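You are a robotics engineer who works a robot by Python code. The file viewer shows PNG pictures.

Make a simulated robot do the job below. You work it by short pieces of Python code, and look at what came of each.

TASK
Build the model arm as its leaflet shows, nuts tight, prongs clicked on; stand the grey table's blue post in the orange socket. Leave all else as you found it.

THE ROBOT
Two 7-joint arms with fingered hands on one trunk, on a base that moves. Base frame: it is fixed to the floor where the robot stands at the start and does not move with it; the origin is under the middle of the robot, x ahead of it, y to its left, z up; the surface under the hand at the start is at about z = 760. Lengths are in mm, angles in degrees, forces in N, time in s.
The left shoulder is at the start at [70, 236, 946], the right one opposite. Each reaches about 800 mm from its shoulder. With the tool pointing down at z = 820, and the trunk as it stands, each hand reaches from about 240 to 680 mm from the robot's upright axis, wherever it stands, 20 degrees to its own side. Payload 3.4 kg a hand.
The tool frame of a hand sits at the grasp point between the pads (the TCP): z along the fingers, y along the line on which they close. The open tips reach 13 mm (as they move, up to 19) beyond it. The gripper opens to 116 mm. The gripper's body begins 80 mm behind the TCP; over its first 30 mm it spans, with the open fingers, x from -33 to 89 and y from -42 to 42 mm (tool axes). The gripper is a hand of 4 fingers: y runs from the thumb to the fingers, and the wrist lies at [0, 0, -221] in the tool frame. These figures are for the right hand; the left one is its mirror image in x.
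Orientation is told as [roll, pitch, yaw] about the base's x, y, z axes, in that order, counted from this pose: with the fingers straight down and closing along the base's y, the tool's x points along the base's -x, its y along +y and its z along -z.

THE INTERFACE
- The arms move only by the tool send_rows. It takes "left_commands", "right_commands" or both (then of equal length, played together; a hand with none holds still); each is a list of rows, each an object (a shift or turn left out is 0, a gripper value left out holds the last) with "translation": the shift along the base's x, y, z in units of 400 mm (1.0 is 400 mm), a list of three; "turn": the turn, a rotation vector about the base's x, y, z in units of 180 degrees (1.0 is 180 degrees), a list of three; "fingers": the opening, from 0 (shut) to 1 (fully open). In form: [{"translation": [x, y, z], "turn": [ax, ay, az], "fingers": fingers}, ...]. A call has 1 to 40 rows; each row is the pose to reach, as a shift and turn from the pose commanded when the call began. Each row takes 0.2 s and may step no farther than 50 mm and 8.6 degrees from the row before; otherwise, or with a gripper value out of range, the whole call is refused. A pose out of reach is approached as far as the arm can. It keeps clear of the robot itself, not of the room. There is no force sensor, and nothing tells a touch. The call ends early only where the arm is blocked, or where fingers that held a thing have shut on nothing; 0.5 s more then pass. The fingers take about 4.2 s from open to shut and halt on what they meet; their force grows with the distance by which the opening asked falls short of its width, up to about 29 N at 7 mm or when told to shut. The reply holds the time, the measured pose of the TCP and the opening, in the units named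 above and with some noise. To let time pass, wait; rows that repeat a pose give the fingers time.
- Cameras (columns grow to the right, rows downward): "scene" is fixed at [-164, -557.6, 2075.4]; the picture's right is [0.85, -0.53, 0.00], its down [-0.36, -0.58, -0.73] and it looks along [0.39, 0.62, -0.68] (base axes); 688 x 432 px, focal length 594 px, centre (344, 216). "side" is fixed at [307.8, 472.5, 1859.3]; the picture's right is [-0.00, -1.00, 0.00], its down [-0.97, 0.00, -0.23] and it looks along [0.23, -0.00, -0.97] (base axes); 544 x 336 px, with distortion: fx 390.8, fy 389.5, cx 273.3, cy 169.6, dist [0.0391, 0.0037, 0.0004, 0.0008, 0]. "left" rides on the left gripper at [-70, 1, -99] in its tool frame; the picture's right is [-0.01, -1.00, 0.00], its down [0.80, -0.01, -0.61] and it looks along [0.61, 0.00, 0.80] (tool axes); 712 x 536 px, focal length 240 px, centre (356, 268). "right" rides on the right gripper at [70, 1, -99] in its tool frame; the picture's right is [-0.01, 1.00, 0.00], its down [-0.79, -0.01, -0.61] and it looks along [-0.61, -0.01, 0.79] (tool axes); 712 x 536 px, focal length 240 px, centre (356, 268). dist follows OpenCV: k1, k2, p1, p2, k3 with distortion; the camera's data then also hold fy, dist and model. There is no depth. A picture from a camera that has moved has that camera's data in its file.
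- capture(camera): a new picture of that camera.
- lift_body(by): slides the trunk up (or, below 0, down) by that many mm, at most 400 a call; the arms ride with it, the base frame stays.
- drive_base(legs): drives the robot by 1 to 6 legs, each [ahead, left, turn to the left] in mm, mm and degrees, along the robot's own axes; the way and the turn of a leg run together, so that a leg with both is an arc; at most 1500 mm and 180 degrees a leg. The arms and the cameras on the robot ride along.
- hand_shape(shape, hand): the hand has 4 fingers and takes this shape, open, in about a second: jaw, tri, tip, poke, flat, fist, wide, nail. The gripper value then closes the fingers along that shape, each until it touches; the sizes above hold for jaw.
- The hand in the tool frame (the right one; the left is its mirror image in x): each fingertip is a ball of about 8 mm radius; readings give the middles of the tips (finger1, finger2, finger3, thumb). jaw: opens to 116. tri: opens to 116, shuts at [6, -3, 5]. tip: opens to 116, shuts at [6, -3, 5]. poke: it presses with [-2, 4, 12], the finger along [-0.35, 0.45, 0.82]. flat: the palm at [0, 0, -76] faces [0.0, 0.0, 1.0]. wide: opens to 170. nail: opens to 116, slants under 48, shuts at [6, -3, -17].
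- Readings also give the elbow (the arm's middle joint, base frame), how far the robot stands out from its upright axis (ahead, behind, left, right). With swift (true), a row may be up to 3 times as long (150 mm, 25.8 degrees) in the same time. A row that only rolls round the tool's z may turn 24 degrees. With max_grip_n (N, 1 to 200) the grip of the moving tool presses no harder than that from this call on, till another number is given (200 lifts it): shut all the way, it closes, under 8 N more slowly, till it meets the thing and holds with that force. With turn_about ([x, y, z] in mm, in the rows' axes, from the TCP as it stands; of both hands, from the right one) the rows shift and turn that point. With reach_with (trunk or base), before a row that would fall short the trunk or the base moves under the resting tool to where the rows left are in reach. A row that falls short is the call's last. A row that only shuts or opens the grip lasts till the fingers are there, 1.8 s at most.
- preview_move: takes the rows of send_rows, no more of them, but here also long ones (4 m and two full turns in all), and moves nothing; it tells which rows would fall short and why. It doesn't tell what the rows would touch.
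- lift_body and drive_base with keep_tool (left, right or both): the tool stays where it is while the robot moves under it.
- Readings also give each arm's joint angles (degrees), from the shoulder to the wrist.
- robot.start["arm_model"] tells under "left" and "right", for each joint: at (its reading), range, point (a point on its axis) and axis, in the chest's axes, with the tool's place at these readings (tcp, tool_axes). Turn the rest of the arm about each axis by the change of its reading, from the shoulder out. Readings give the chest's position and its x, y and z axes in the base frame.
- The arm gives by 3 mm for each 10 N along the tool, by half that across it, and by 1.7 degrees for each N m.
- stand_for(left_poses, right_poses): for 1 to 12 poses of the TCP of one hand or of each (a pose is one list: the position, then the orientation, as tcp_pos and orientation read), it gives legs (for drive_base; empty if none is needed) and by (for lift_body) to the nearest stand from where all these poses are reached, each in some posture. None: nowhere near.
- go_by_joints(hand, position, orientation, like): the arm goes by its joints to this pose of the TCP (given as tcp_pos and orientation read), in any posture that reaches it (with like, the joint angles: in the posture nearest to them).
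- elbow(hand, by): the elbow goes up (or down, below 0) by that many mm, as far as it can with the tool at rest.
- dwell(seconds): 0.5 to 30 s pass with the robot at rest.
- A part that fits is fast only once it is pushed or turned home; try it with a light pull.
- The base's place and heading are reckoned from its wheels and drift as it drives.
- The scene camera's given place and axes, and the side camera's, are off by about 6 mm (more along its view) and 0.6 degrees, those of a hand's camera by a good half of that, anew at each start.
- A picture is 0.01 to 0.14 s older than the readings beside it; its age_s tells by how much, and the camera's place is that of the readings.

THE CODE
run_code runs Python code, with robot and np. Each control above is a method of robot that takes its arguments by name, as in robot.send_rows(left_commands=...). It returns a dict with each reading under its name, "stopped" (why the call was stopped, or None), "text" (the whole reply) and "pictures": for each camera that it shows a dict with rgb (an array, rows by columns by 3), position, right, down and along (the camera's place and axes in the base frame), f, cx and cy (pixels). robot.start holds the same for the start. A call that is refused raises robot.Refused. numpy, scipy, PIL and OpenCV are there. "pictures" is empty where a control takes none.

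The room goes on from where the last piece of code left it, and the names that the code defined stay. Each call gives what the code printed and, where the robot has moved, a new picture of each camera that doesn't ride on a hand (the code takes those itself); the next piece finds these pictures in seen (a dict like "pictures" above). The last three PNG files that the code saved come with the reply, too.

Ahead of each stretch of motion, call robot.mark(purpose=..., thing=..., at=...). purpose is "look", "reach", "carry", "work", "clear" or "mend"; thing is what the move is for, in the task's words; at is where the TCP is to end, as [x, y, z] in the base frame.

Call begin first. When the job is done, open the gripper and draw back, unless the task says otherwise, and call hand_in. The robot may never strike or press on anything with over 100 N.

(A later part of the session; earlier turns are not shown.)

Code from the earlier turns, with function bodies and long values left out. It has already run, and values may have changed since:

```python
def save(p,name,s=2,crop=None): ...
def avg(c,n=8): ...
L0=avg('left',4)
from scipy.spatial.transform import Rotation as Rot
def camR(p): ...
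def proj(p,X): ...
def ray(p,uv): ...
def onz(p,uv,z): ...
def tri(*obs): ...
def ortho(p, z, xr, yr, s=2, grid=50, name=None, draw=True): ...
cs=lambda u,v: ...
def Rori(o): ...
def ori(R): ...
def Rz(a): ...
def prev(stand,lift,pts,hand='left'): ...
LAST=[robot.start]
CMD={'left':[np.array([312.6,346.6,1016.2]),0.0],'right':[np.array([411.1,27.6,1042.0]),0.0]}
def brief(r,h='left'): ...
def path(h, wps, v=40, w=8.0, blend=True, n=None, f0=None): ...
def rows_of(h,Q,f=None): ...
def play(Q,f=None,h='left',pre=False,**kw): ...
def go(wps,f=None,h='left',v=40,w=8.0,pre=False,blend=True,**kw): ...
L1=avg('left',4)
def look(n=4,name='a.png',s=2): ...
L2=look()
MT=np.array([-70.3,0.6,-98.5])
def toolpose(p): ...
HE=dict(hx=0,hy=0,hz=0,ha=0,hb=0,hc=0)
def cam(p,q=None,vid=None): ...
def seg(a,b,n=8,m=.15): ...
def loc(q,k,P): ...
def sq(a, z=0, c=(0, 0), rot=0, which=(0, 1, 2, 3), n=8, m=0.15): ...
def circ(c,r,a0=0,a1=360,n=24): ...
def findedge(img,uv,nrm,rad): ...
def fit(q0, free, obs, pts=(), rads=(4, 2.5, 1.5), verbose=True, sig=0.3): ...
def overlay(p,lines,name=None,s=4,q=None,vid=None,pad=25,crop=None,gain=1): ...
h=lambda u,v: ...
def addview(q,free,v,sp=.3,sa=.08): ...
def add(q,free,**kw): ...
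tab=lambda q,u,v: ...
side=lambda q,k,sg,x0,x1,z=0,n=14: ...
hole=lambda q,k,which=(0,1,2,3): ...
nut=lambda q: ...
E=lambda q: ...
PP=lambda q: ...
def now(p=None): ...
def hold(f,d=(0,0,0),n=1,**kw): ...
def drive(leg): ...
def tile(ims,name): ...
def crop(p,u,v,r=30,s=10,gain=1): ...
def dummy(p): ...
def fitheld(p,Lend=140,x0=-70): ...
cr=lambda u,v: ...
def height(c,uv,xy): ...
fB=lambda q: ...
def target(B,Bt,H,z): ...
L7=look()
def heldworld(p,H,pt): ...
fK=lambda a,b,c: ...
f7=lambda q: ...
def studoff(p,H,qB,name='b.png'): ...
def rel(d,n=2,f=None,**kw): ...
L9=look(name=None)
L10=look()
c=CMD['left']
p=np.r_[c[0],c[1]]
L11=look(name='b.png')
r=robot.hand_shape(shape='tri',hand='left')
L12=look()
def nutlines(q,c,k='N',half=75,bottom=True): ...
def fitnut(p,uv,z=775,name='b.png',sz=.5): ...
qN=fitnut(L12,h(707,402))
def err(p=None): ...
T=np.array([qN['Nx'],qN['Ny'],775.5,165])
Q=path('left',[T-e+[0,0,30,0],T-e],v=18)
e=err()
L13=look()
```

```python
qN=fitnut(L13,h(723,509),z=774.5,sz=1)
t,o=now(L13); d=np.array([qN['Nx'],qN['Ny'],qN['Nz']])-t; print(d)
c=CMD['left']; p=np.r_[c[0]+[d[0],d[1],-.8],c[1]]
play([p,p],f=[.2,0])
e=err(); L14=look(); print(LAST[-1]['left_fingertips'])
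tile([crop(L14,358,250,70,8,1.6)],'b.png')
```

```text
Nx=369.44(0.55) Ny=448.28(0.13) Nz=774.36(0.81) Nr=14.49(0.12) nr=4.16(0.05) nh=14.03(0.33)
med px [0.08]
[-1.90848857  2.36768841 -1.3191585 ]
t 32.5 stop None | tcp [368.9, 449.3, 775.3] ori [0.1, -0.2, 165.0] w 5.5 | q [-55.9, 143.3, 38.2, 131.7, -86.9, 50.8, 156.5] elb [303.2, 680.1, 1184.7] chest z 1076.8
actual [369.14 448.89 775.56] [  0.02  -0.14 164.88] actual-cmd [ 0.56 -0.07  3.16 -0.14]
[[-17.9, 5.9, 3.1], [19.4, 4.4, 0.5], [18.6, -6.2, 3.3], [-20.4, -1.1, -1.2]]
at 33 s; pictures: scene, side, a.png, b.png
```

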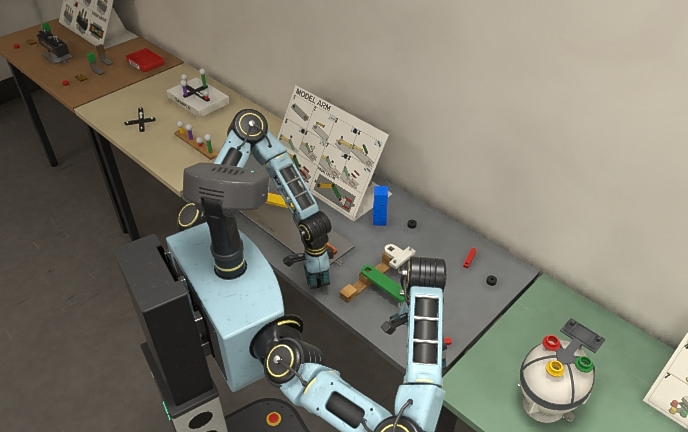

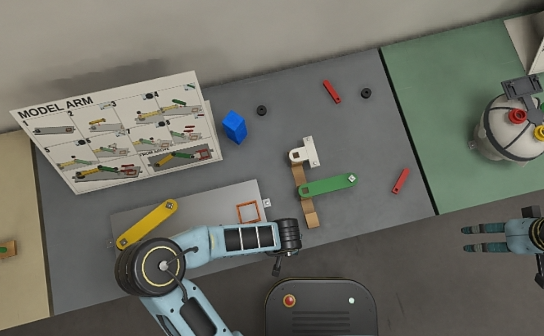

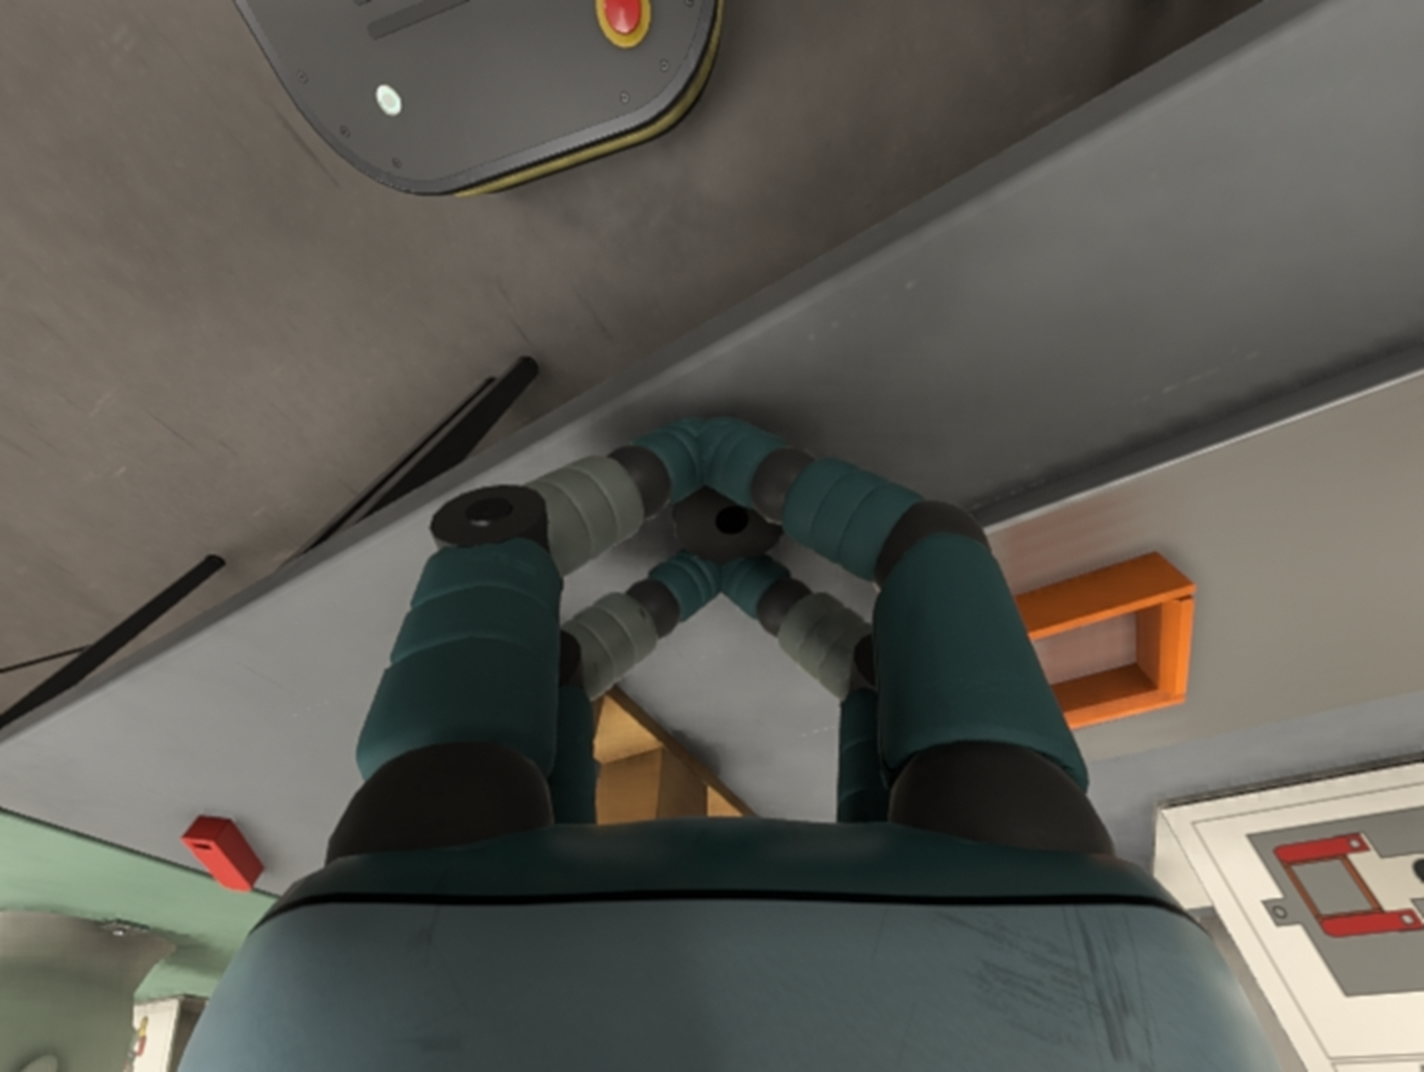

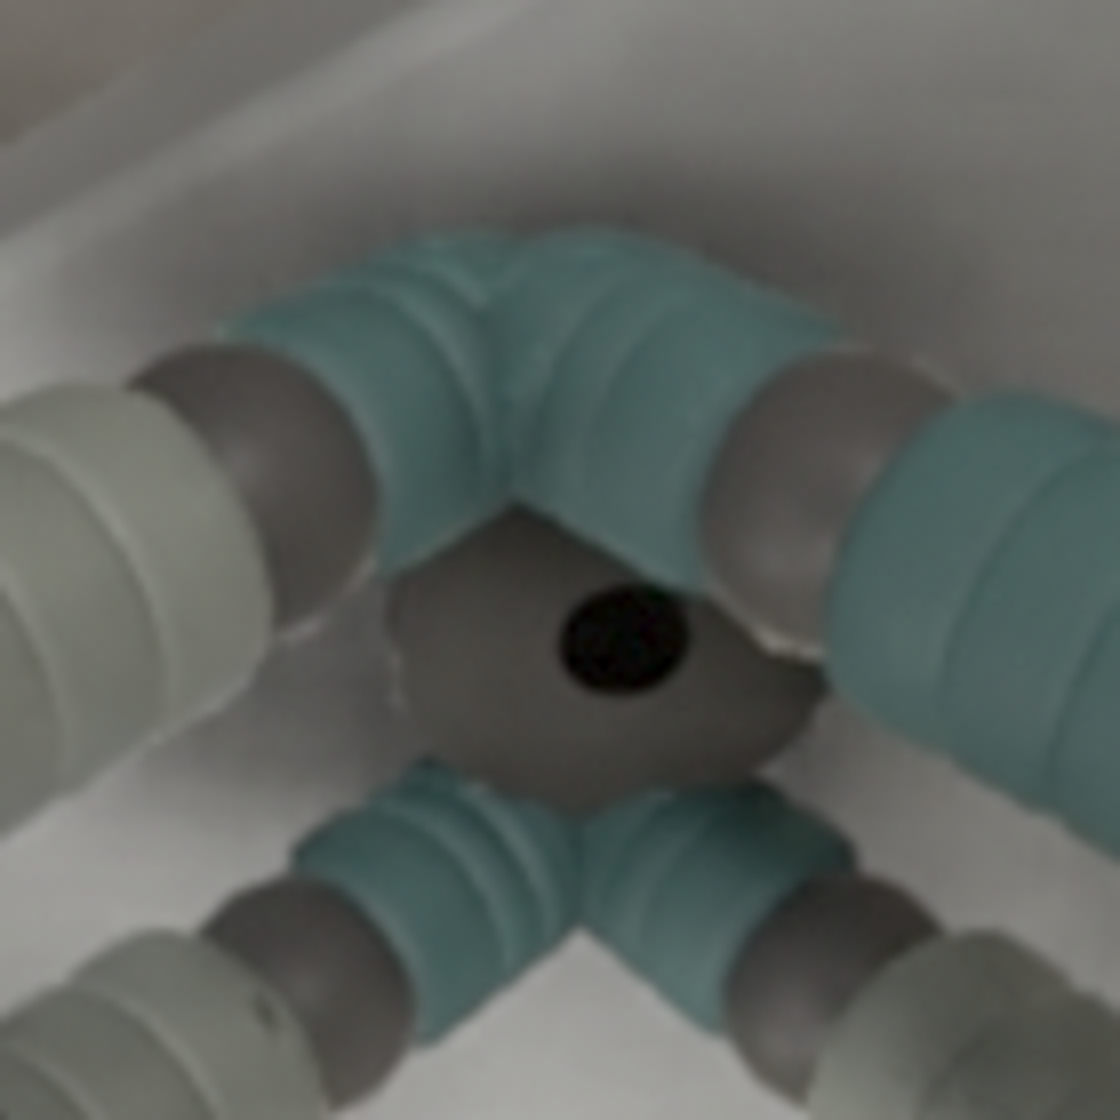

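```python
robot.mark(purpose='mend',thing='first nut',at=[369,448,774])
hold(0.2,d=(0,0,-.8))
e=err(); L15=look(); print(LAST[-1]['left_fingertips'])
qN=fitnut(L15,proj(cam(L15),[qN['Nx'],qN['Ny'],774.4]),z=774.4,sz=1)
```

```text
t 34.0 stop None | tcp [368.8, 449.5, 775.1] ori [-0.2, -0.2, 164.9] w 24.9 | q [-55.9, 143.6, 38.2, 131.5, -86.8, 51.0, 156.6] elb [303.3, 678.3, 1187.8] chest z 1076.7
actual [368.87 449.72 775.54] [ -0.31  -0.27 164.94] actual-cmd [ 0.29  0.77  3.94 -0.09]
[[-19.4, 15.2, 3.3], [18.4, 15.4, 3.3], [18.5, -19.9, 4.0], [-20.9, -20.5, 3.8]]
Nx=369.92(0.63) Ny=447.36(0.21) Nz=774.56(0.84) Nr=14.52(0.14) nr=4.21(0.12) nh=14.85(0.63)
med px [0.29]
at 34 s; pictures: scene, side, a.png, b.png
```

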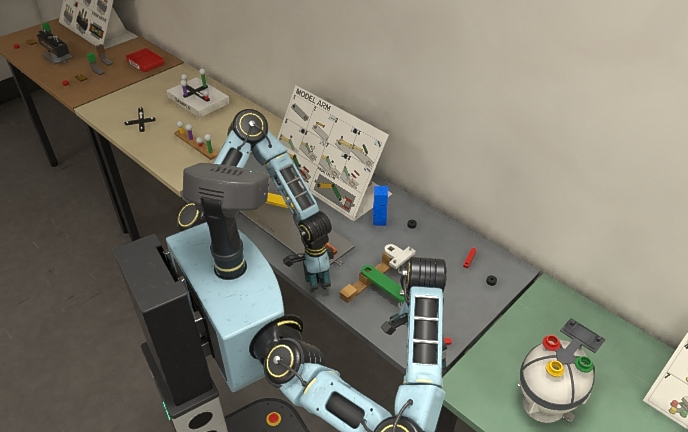

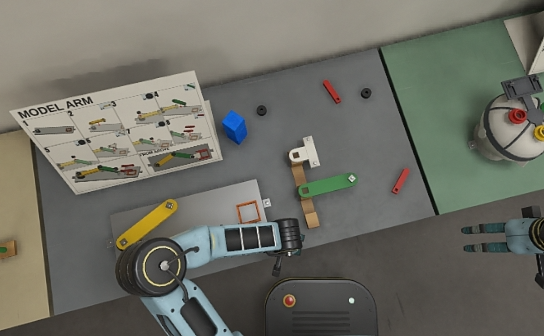

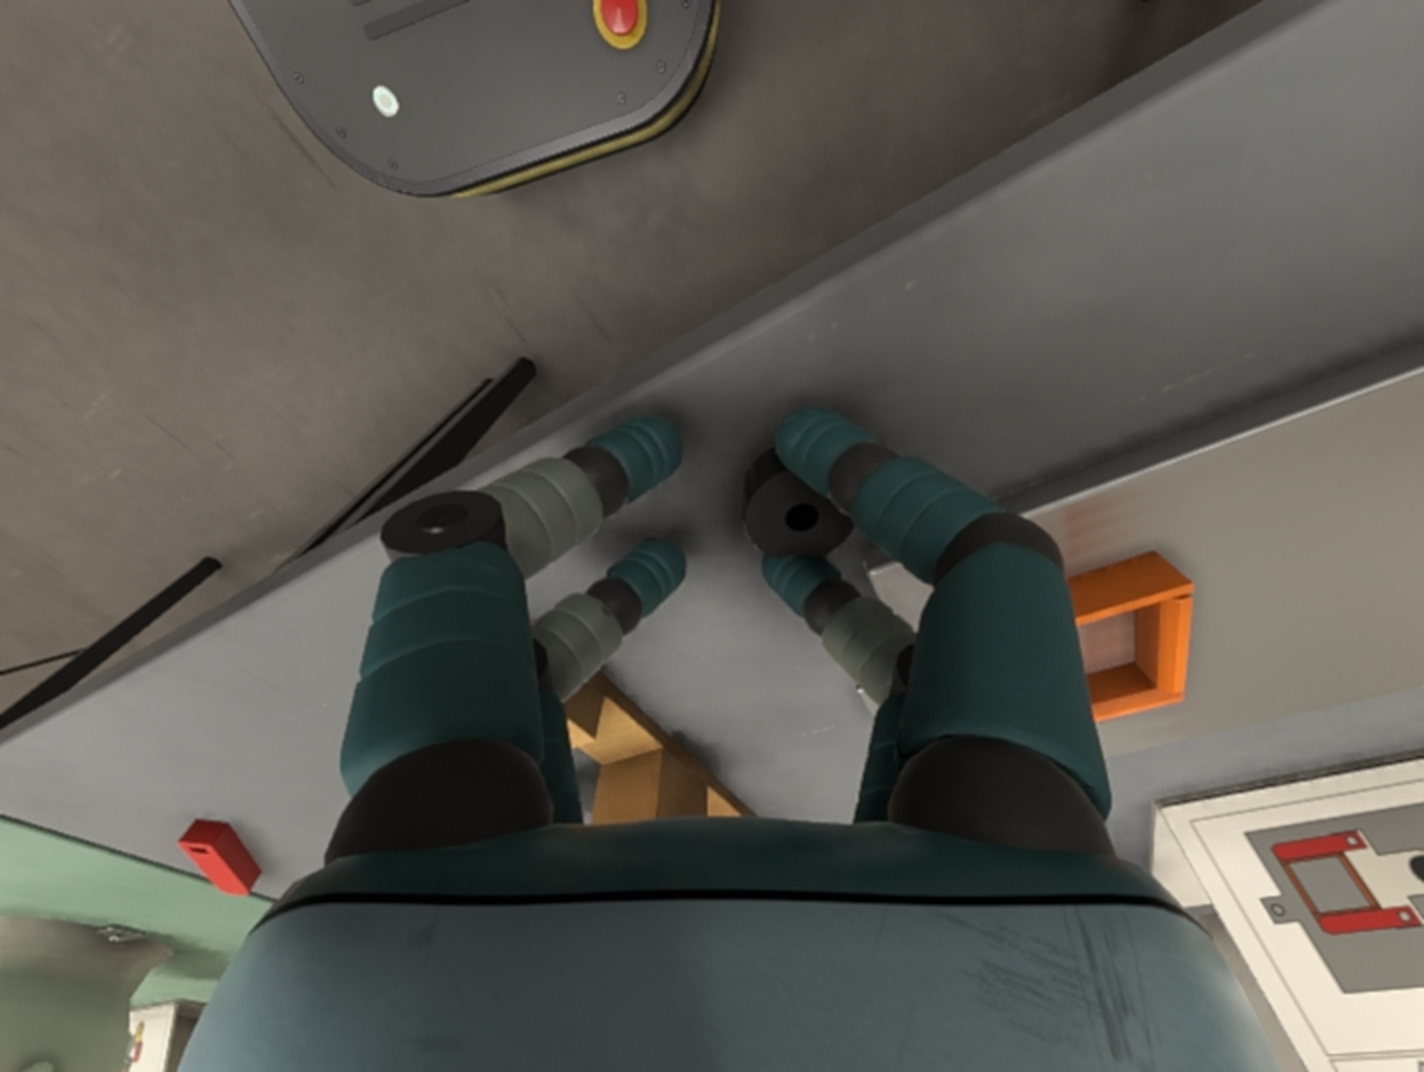

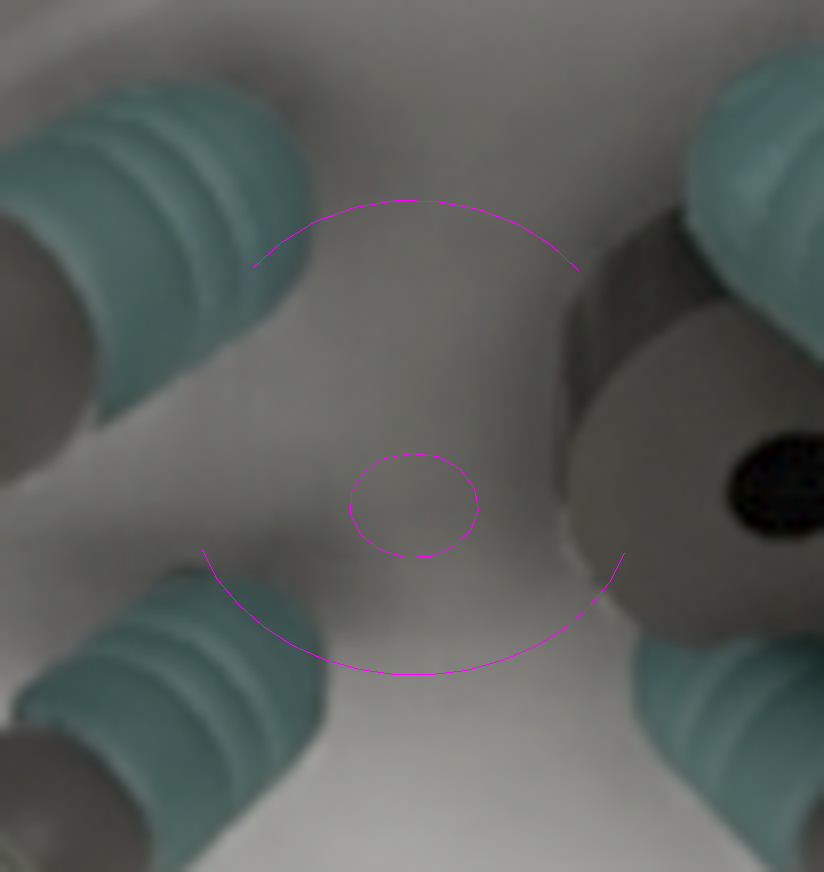

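```python
def tiparc(q,p,i,a0,a1):
    R=Rori([0,0,180]); t=np.array(p['tips'][i]); c=R@t; cp=R@(MT+[q['hx'],q['hy'],q['hz']])
    v=c-cp; D=np.linalg.norm(v); v/=D; up=np.array([0,0,-1.]); up-=v*(v@up); up/=np.linalg.norm(up); s=np.cross(v,up); 
    if s[1]*c[1]>0: s=-s   # toward the middle
    th=np.radians(np.linspace(a0,a1,10)); r=q['tr']
    return c-v*r*r/D+r*np.sqrt(1-r*r/D/D)*(np.outer(np.cos(th),up)+np.outer(np.sin(th),s))
obsT=[];DS=[]
for p in (L0,L1,L2,L11,L12,L13):
    d=dummy(p); T=np.array(p['rd']['left_fingertips']); y=np.abs(T[:,1]).mean(); z=.5*T[:,2].mean()+.5*4.8
    d['tips']=[[-19,y,z],[19,y,z],[19,-y,z],[-19,-y,z]]; DS.append(d)
    obsT.append((d,None,(lambda d:lambda q:[tiparc(q,d,i,-5,95) for i in range(4)])(d)))
q=dict(HE); q['tr']=8.3
qT=fit(q,dict(hx=3,hy=3,hz=3,tr=1,hc=.3,ha=.07,hb=.07),obsT,rads=(3,2,1.5))
tile([overlay(DS[5],obsT[5][2](qT),q=qT,s=6,pad=15)],'a.png')
tile([crop(L15,395,250,50,10,1.8)],'b.png')
c=cam(L15); P=onz(c,h(801,517),774.4); q={}; fr={}
add(q,fr,Nx=(P[0],5),Ny=(P[1],5),Nz=(774.4,3),Nr=(14.5,.03),nr=(4.15,.05),Nt=(165,.001),Np=(0,10),Nr_=(0,1))
fn=lambda q:[np.array([q['Nx'],q['Ny'],q['Nz']])+l@Rz(165).T for l in [circ([0,0,0],q['nr'],n=20),circ([0,0,0],q['Nr'],40,200,24),circ([0,0,-14],q['Nr'],50,95,8)]]
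qq=fit(q,fr,[(L15,None,fn)],rads=(2.5,1.5)); overlay(L15,fn(qq),'c.png',s=8,gain=1.8)
```

```text
hx=-2.52(0.12) hy=0.75(0.14) hz=-1.26(0.16) tr=7.46(0.04) hc=0.13(0.04) ha=-0.02(0.05) hb=0.44(0.06)
med px [0.29, 0.95, 0.3, 0.22, 0.49, 0.33]
Nx=373.46(0.28) Ny=471.43(0.04) Nz=776.05(0.38) Nr=14.50(0.03) nr=4.20(0.03) Nt=165.00(0.00) Np=0.00(10.00) Nr_=0.00(1.00)
med px [0.14]
at 34 s; pictures: a.png, b.png, c.png
```

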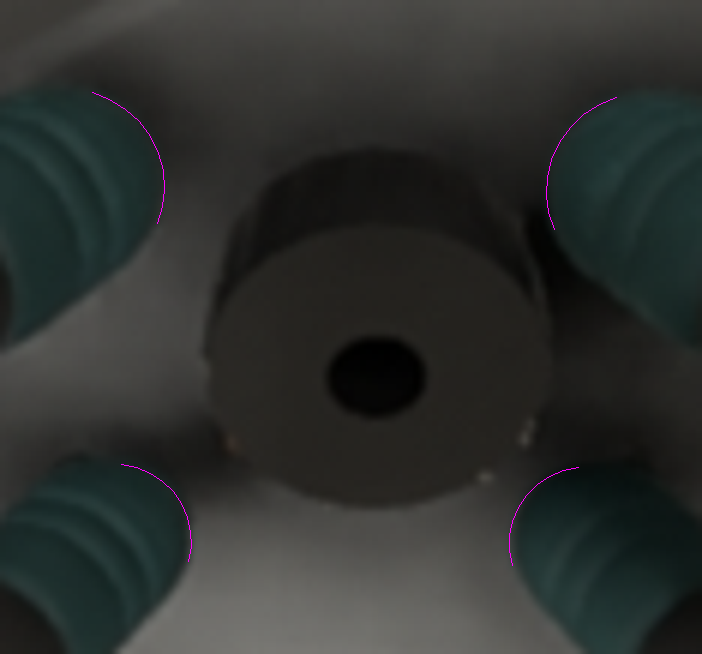

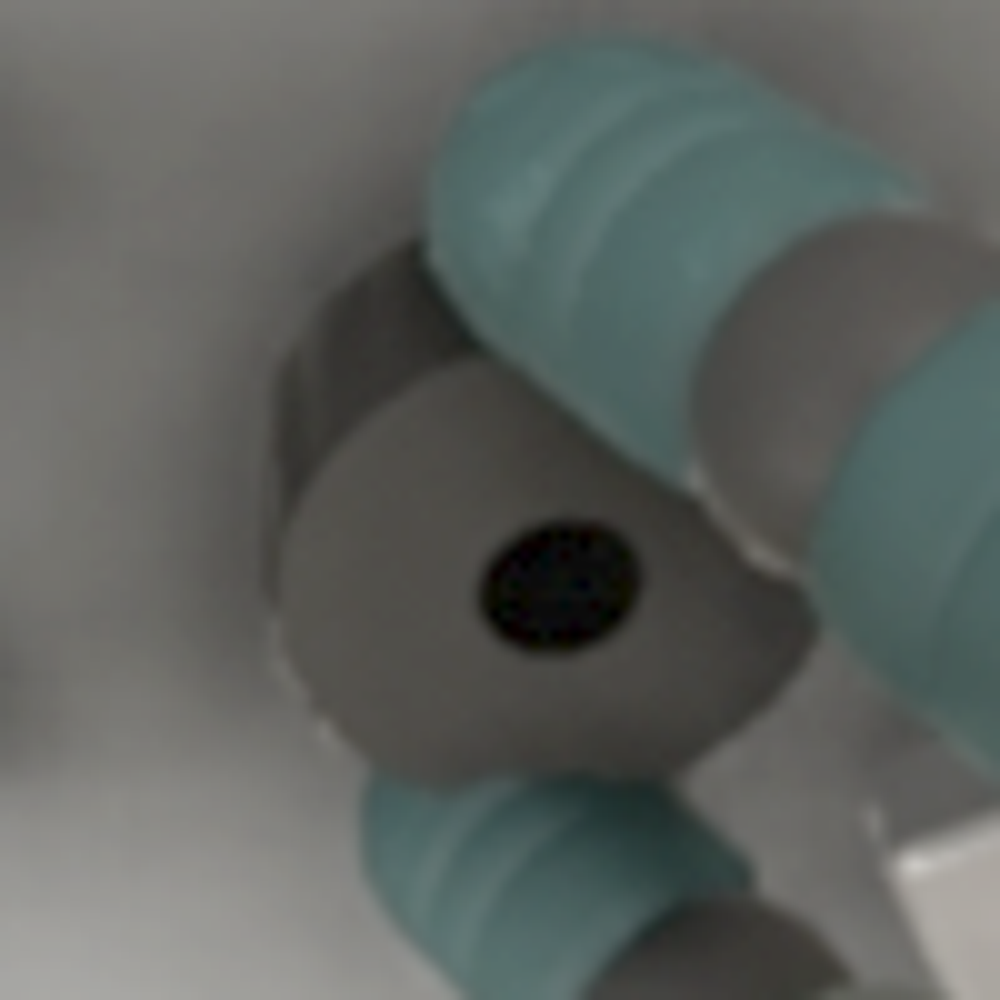

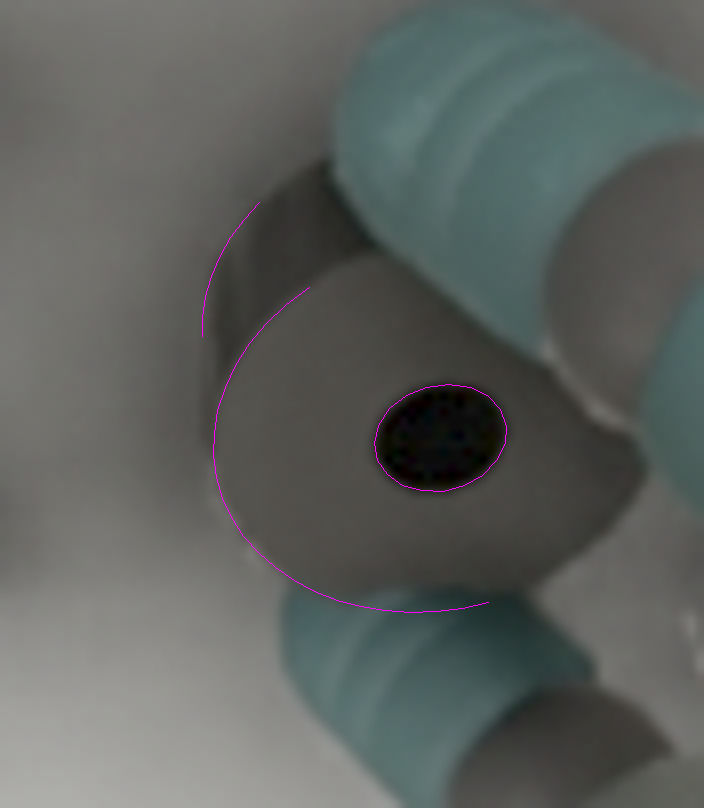

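```python
rel([0,0,14],n=3)
e=err(); L16=look(); print(LAST[-1]['left_fingertips'])
```

```text
t 35.2 stop None | tcp [369.4, 448.1, 787.0] ori [0.2, -0.1, 165.0] w 21.0 | q [-53.8, 142.3, 38.9, 132.5, -84.6, 52.1, 155.2] elb [299.1, 683.2, 1193.1] chest z 1076.8
actual [369.14 448.8  787.6 ] [  0.02  -0.16 164.99] actual-cmd [ 0.57 -0.15  2.   -0.03]
[[-19.9, 15.8, 3.8], [18.6, 16.4, 4.0], [19.5, -13.1, 2.8], [-20.7, -19.8, 5.0]]
at 35 s; pictures: scene, side, a.png
```

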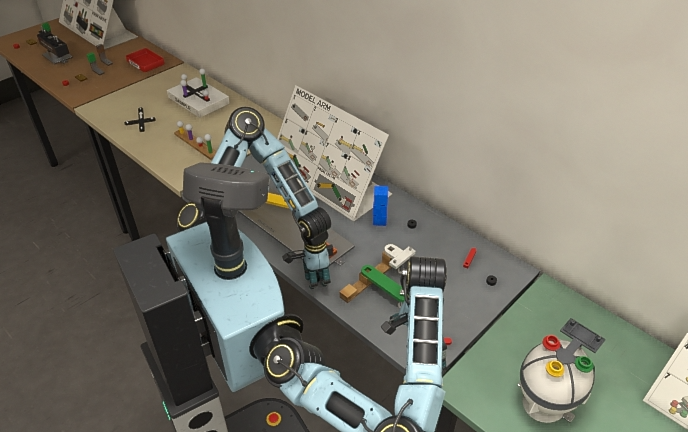

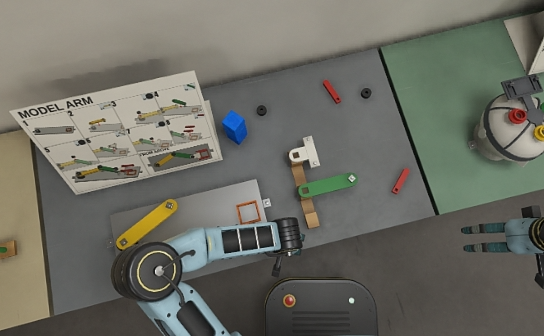

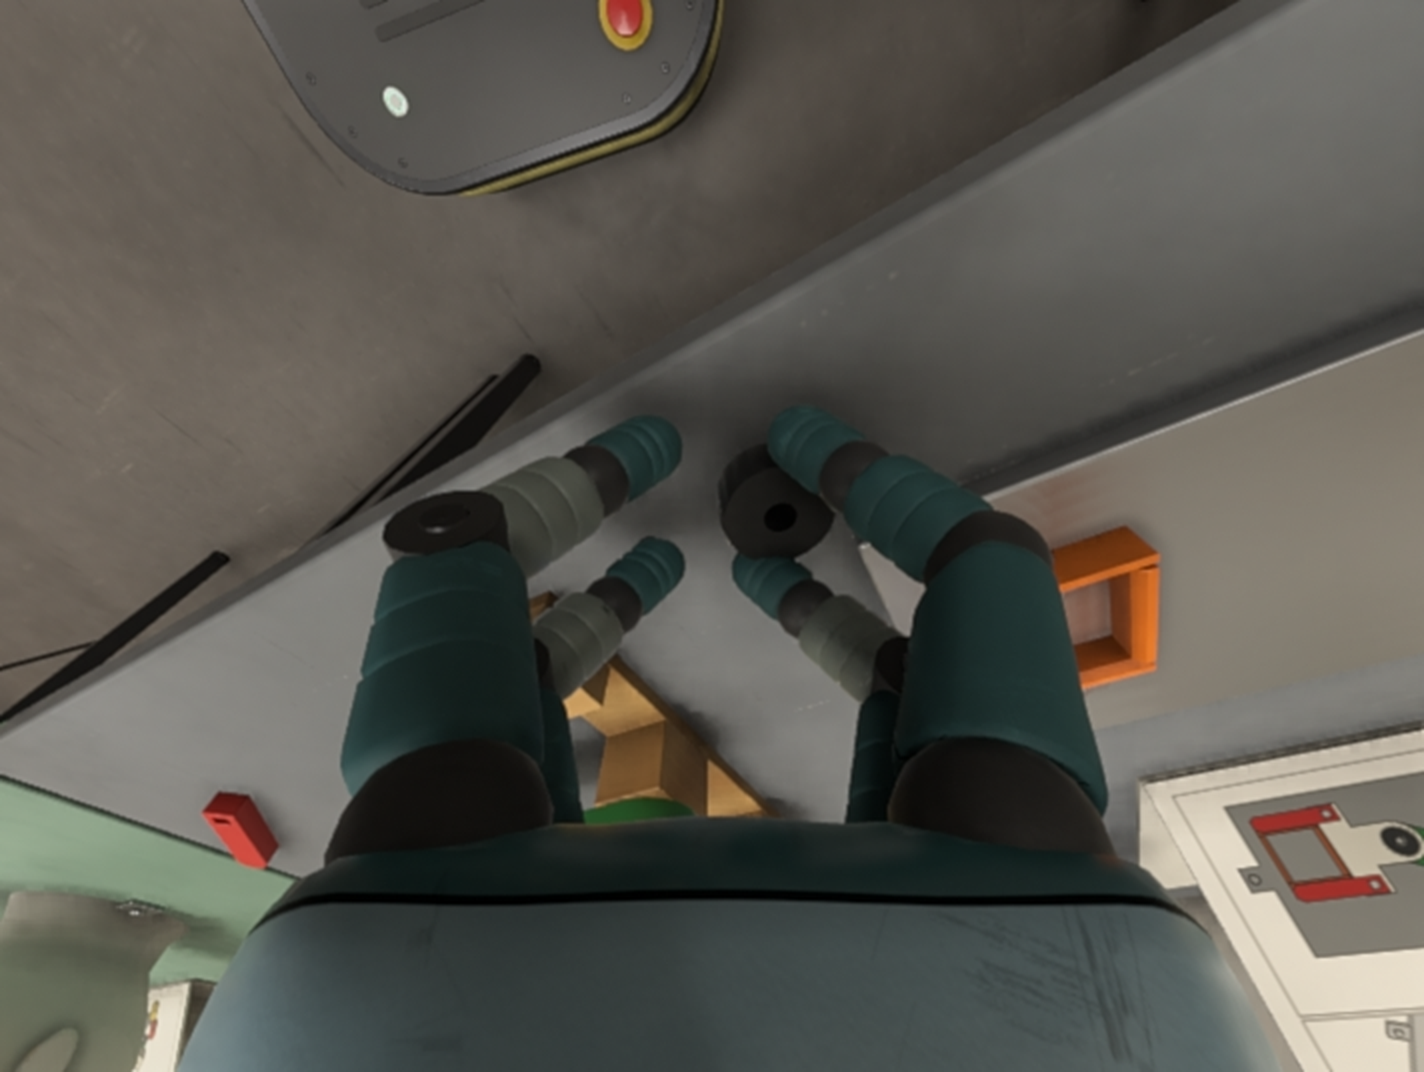

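```python
def fitnut3(p,uv,z,arcs,barcs=(),name='c.png',sz=4):
    c=cam(p); P=onz(c,uv,z); q=dict(Nt=now(p)[1][2]); fr={}
    add(q,fr,Nx=(P[0],5),Ny=(P[1],5),Nz=(z,sz),Nr=(14.5,.03),nr=(4.17,.05),Np=(0,10),Nq=(0,10))
    def fn(q):
        R=Rz(q['Nt'])@Rot.from_euler('yx',[q['Np'],q['Nq']],degrees=True).as_matrix()
        return [np.array([q['Nx'],q['Ny'],q['Nz']])+l@R.T for l in [circ([0,0,0],q['nr'],n=20)]+[circ([0,0,0],q['Nr'],a,b,max(4,int((b-a)/6))) for a,b in arcs]+[circ([0,0,-14],q['Nr'],a,b,max(4,int((b-a)/6))) for a,b in barcs]]
    qq=fit(q,fr,[(p,None,fn)],rads=(3.5,2.5,1.5)); overlay(p,fn(qq),name,s=8,gain=1.8,pad=15); return qq
qn=fitnut3(L16,h(780,517),787,[(45,140),(200,260)],[(40,85)])
t,R=toolpose(L16); print('in tool',R.T@(np.array([qn['Nx'],qn['Ny'],qn['Nz']])-t))
for p,uv in((L12,(823,453)),(L13,(877,565)),(L15,(866,573)),(L16,(857,546))): print(onz(cam(p),h(*uv),768))
```

```text
Nx=372.07(0.24) Ny=465.58(0.05) Nz=788.02(0.33) Nr=14.50(0.03) nr=4.22(0.03) Np=2.15(0.65) Nq=6.25(0.49)
med px [0.11]
in tool [ -1.09151618 -16.34587858   0.18360433]
[404.26496057 486.33303283 768.        ]
[404.05853425 486.80962176 768.        ]
[404.64794775 487.7013015  768.        ]
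[403.75622027 487.42261564 768.        ]
at 35 s; pictures: c.png
```

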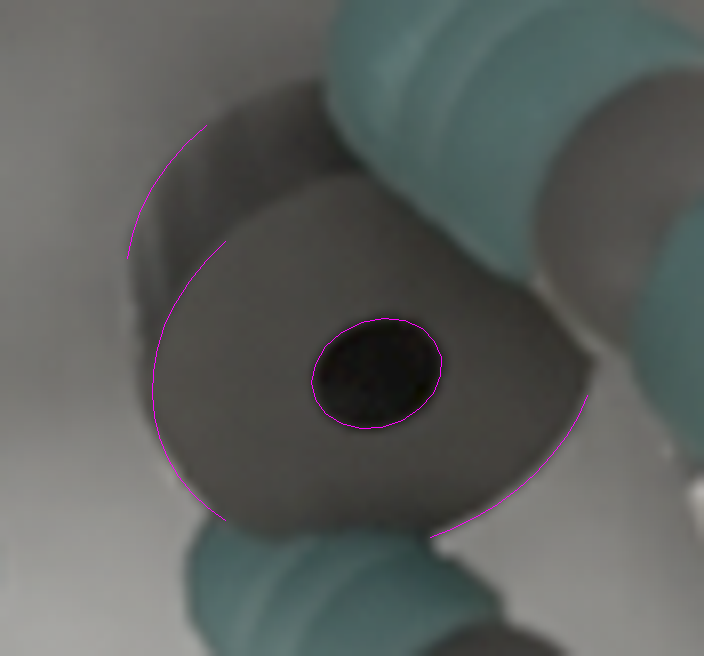

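```python
K=np.array([404.1,487.0]); psi=152; dr=np.array([np.cos(np.radians(psi-90)),np.sin(np.radians(psi-90))])
e=np.array([.3,0,2.1,0])
W=lambda s,z:np.r_[K-s*dr,z,psi]-e
robot.mark(purpose='mend',thing='first nut',at=[float(x) for x in W(23.5,774)[:3]])
c=CMD['left']; p=np.r_[c[0],c[1]]
Q=[(p+W(45,785))/2,W(45,783),W(45,778),W(44.5,774.5),W(42,773.6),W(38,773.5),W(34,773.5),W(30,773.5),W(26,773.5),W(23.5,773.5)]
play(Q,f=0.3)
e=err(); L17=look(); print(LAST[-1]['left_fingertips'])
```

```text
t 37.9 stop None | tcp [389.9, 465.5, 775.0] ori [0.2, 0.2, 152.4] w 37.3 | q [-56.4, 140.4, 37.6, 127.9, -85.4, 51.9, 137.5] elb [299.8, 690.2, 1180.6] chest z 1076.4
actual [390.26 464.83 775.33] [  0.16   0.13 152.53] actual-cmd [-2.51 -1.42  3.93  0.53]
[[-19.5, 24.9, 5.1], [19.2, 25.2, 4.9], [20.1, -29.4, 4.5], [-15.1, -28.5, 5.6]]
at 38 s; pictures: scene, side, a.png
```

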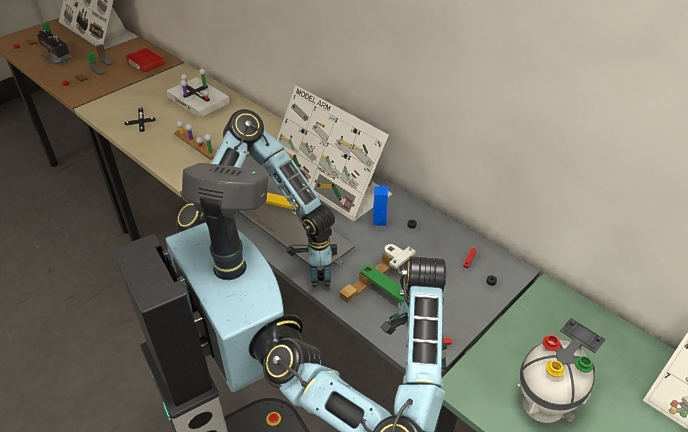

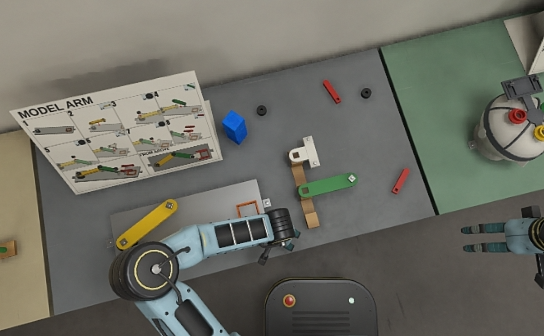

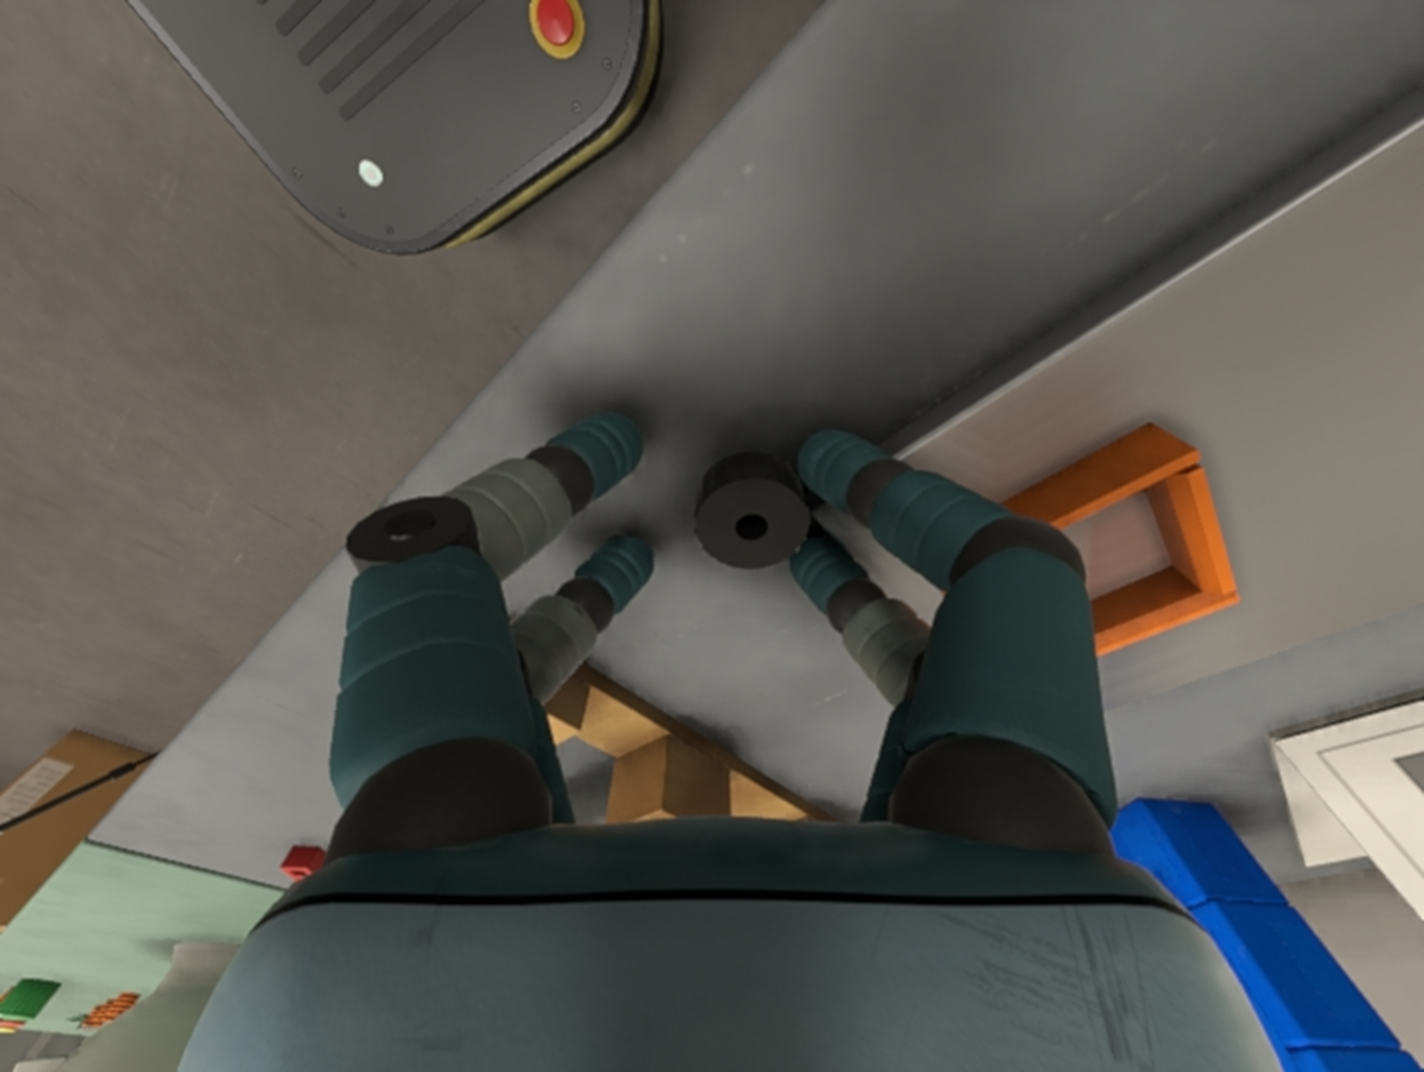

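```python
qN=fitnut(L17,h(751,526),z=774.3,sz=.5)
T=np.array([qN['Nx'],qN['Ny'],773.2,152])-[0,0,2.1,0]; print(T,CMD['left'])
robot.mark(purpose='reach',thing='first nut',at=[float(qN['Nx']),float(qN['Ny']),773])
c=CMD['left']; p=np.r_[c[0],c[1]]
play([p,p+(T-p)*.3,p+(T-p)*.7,T],f=[.2,.17,.15,.15],max_grip_n=6)
e=err(); L18=look(); print(LAST[-1]['left_fingertips'])
```

```text
Nx=397.56(0.34) Ny=471.16(0.13) Nz=774.41(0.47) Nr=14.62(0.09) nr=4.18(0.05) nh=14.34(0.28)
med px [0.11]
[397.56327184 471.15516907 771.1        152.        ] [array([392.76741827, 466.25073157, 771.4       ]), np.float64(152.0)]
t 40.1 stop stopped in row 4 (left hand): the held thing left the tool; the commanded pose is now the measured one | tcp [397.2, 470.9, 774.8] ori [0.0, 0.1, 152.1] w 17.6 | q [-56.2, 139.6, 37.2, 126.8, -84.9, 52.2, 135.1] elb [297.4, 694.2, 1175.5] chest z 1076.4
actual [398.26 470.27 774.76] [  0.17   0.19 152.2 ] actual-cmd [ 0.69 -0.89  3.66  0.2 ]
[[-19.4, 17.2, 4.8], [18.8, 17.4, 4.1], [18.7, -16.2, 5.2], [-19.1, -18.1, 5.0]]
at 40 s; pictures: scene, side, b.png, a.png
```

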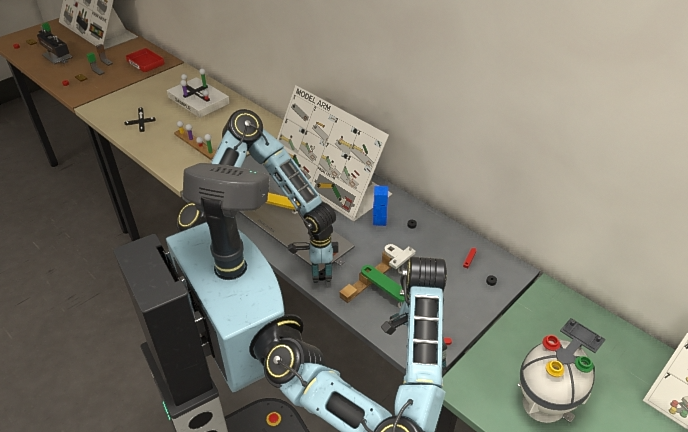

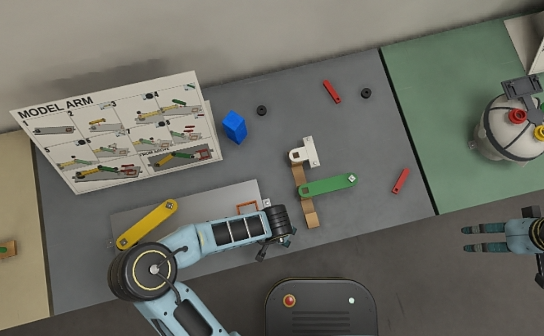

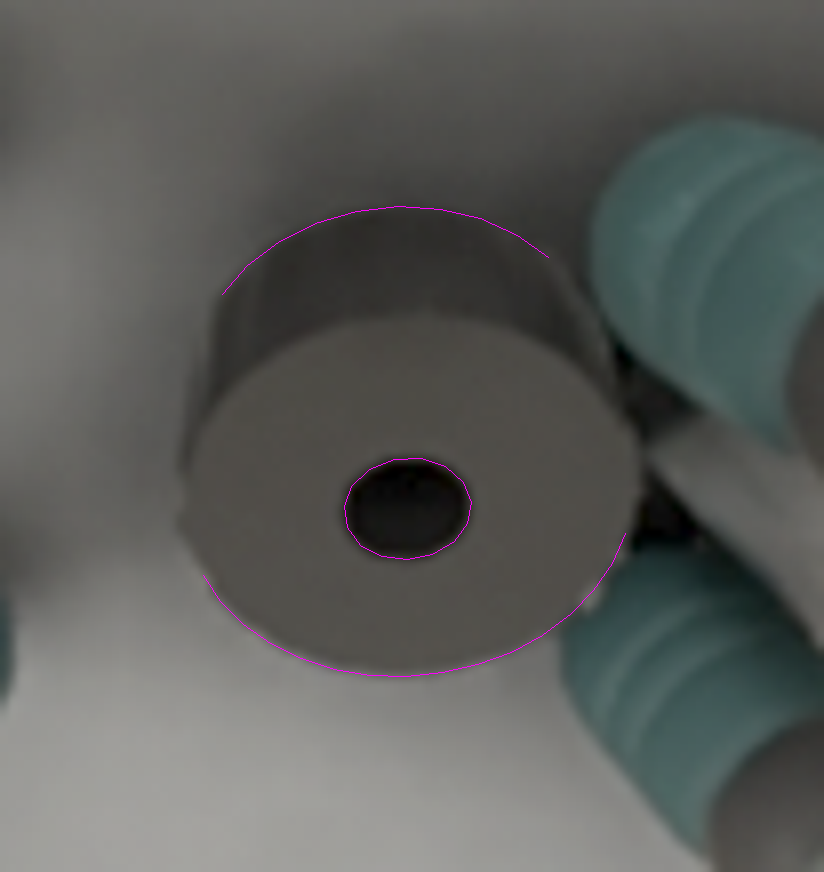

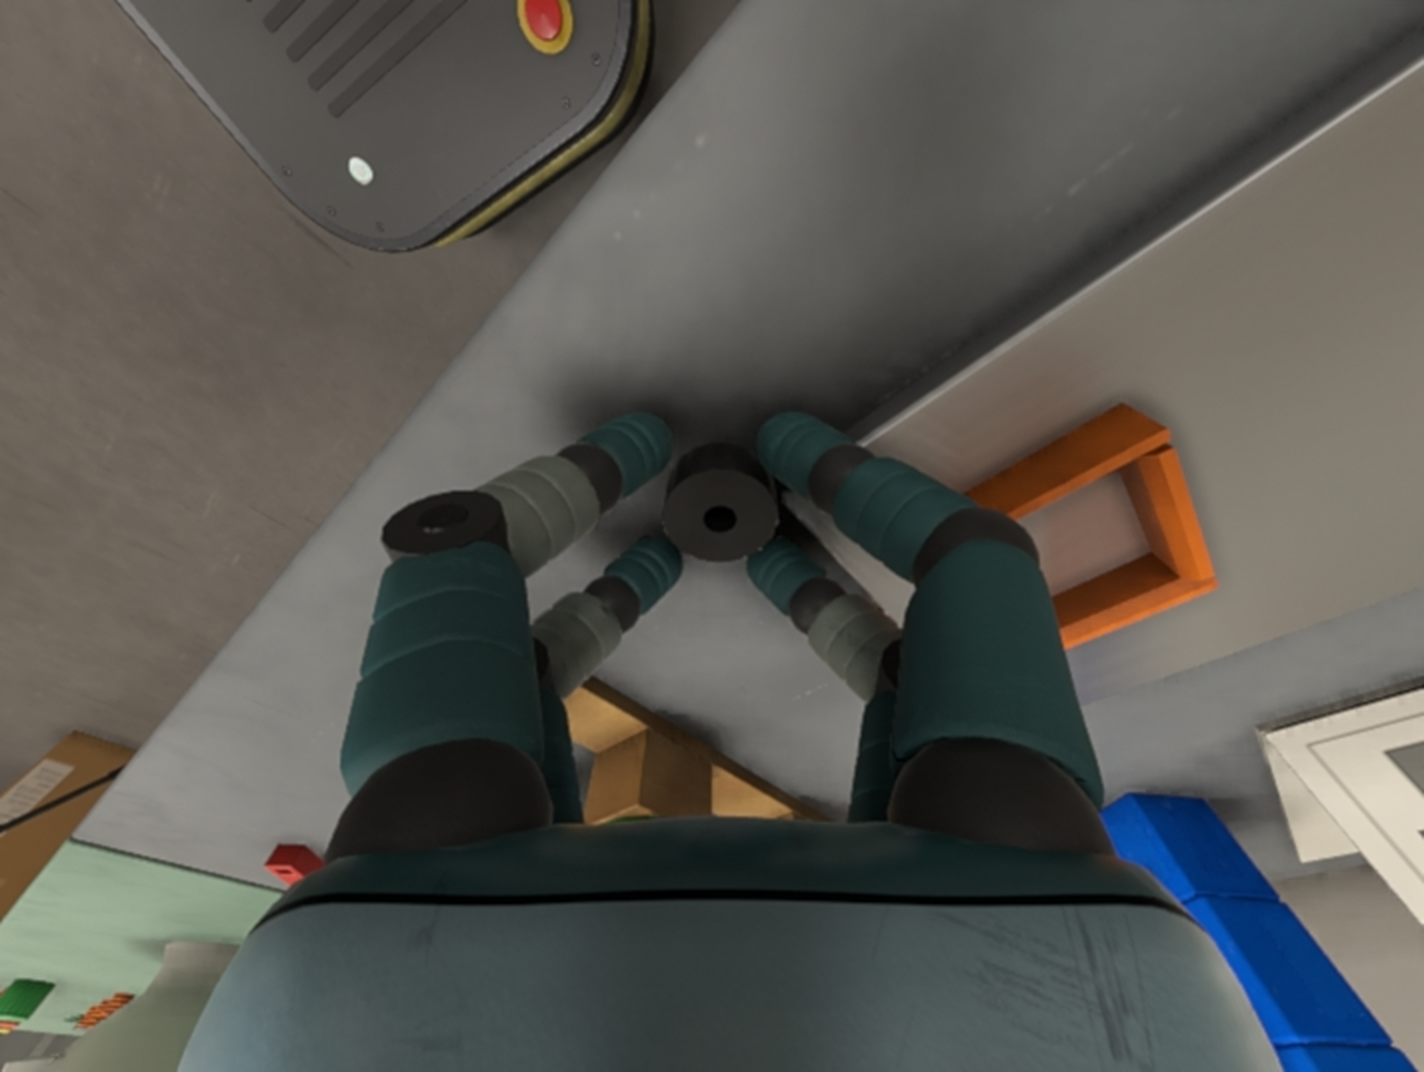

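```python
def play(Q,f=None,h='left',pre=False,**kw):
    Q=np.array(Q,float); rows=rows_of(h,Q,f)
    if pre:
        t=robot.preview_move(**{h+'_commands':rows})['text']
        if not t.startswith('every row'): print(t); raise RuntimeError('preview')
    r=robot.send_rows(**{h+'_commands':rows},**kw); CMD[h]=[Q[-1,:3].copy(),Q[-1,3]]
    if r['stopped']:
        import re
        m=re.search(r'row (\d+)',r['stopped']); y=Q[int(m.group(1))-1,3] if m else Q[-1,3]
        CMD[h]=[np.array(r[h+'_tcp_pos']),y+(r[h+'_orientation'][2]-y+180)%360-180]
    brief(r,h); return r
CMD['left']=[np.array([397.7,470.6,774.8]),152.15]
c=CMD['left']; p=np.r_[c[0]+[0,.5,-1.7],c[1]]
play([p,p],f=[.11,.022])
e=err(); L19=look(name=None); print(LAST[-1]['left_fingertips'])
tile([crop(L19,358,250,70,8,1.6)],'b.png')
```

```text
t 41.0 stop None | tcp [396.8, 470.9, 772.4] ori [0.0, 0.1, 152.1] w 11.2 | q [-56.4, 139.6, 37.0, 126.7, -85.1, 52.0, 135.2] elb [298.6, 693.9, 1179.0] chest z 1076.5
actual [397.54 470.27 772.59] [  0.14   0.15 152.21] actual-cmd [-0.16 -0.83 -0.51  0.06]
[[-19.2, 9.0, 2.7], [19.0, 8.8, 1.2], [20.0, -9.3, 3.3], [-19.3, -10.3, 3.4]]
at 41 s; pictures: scene, side, b.png
```

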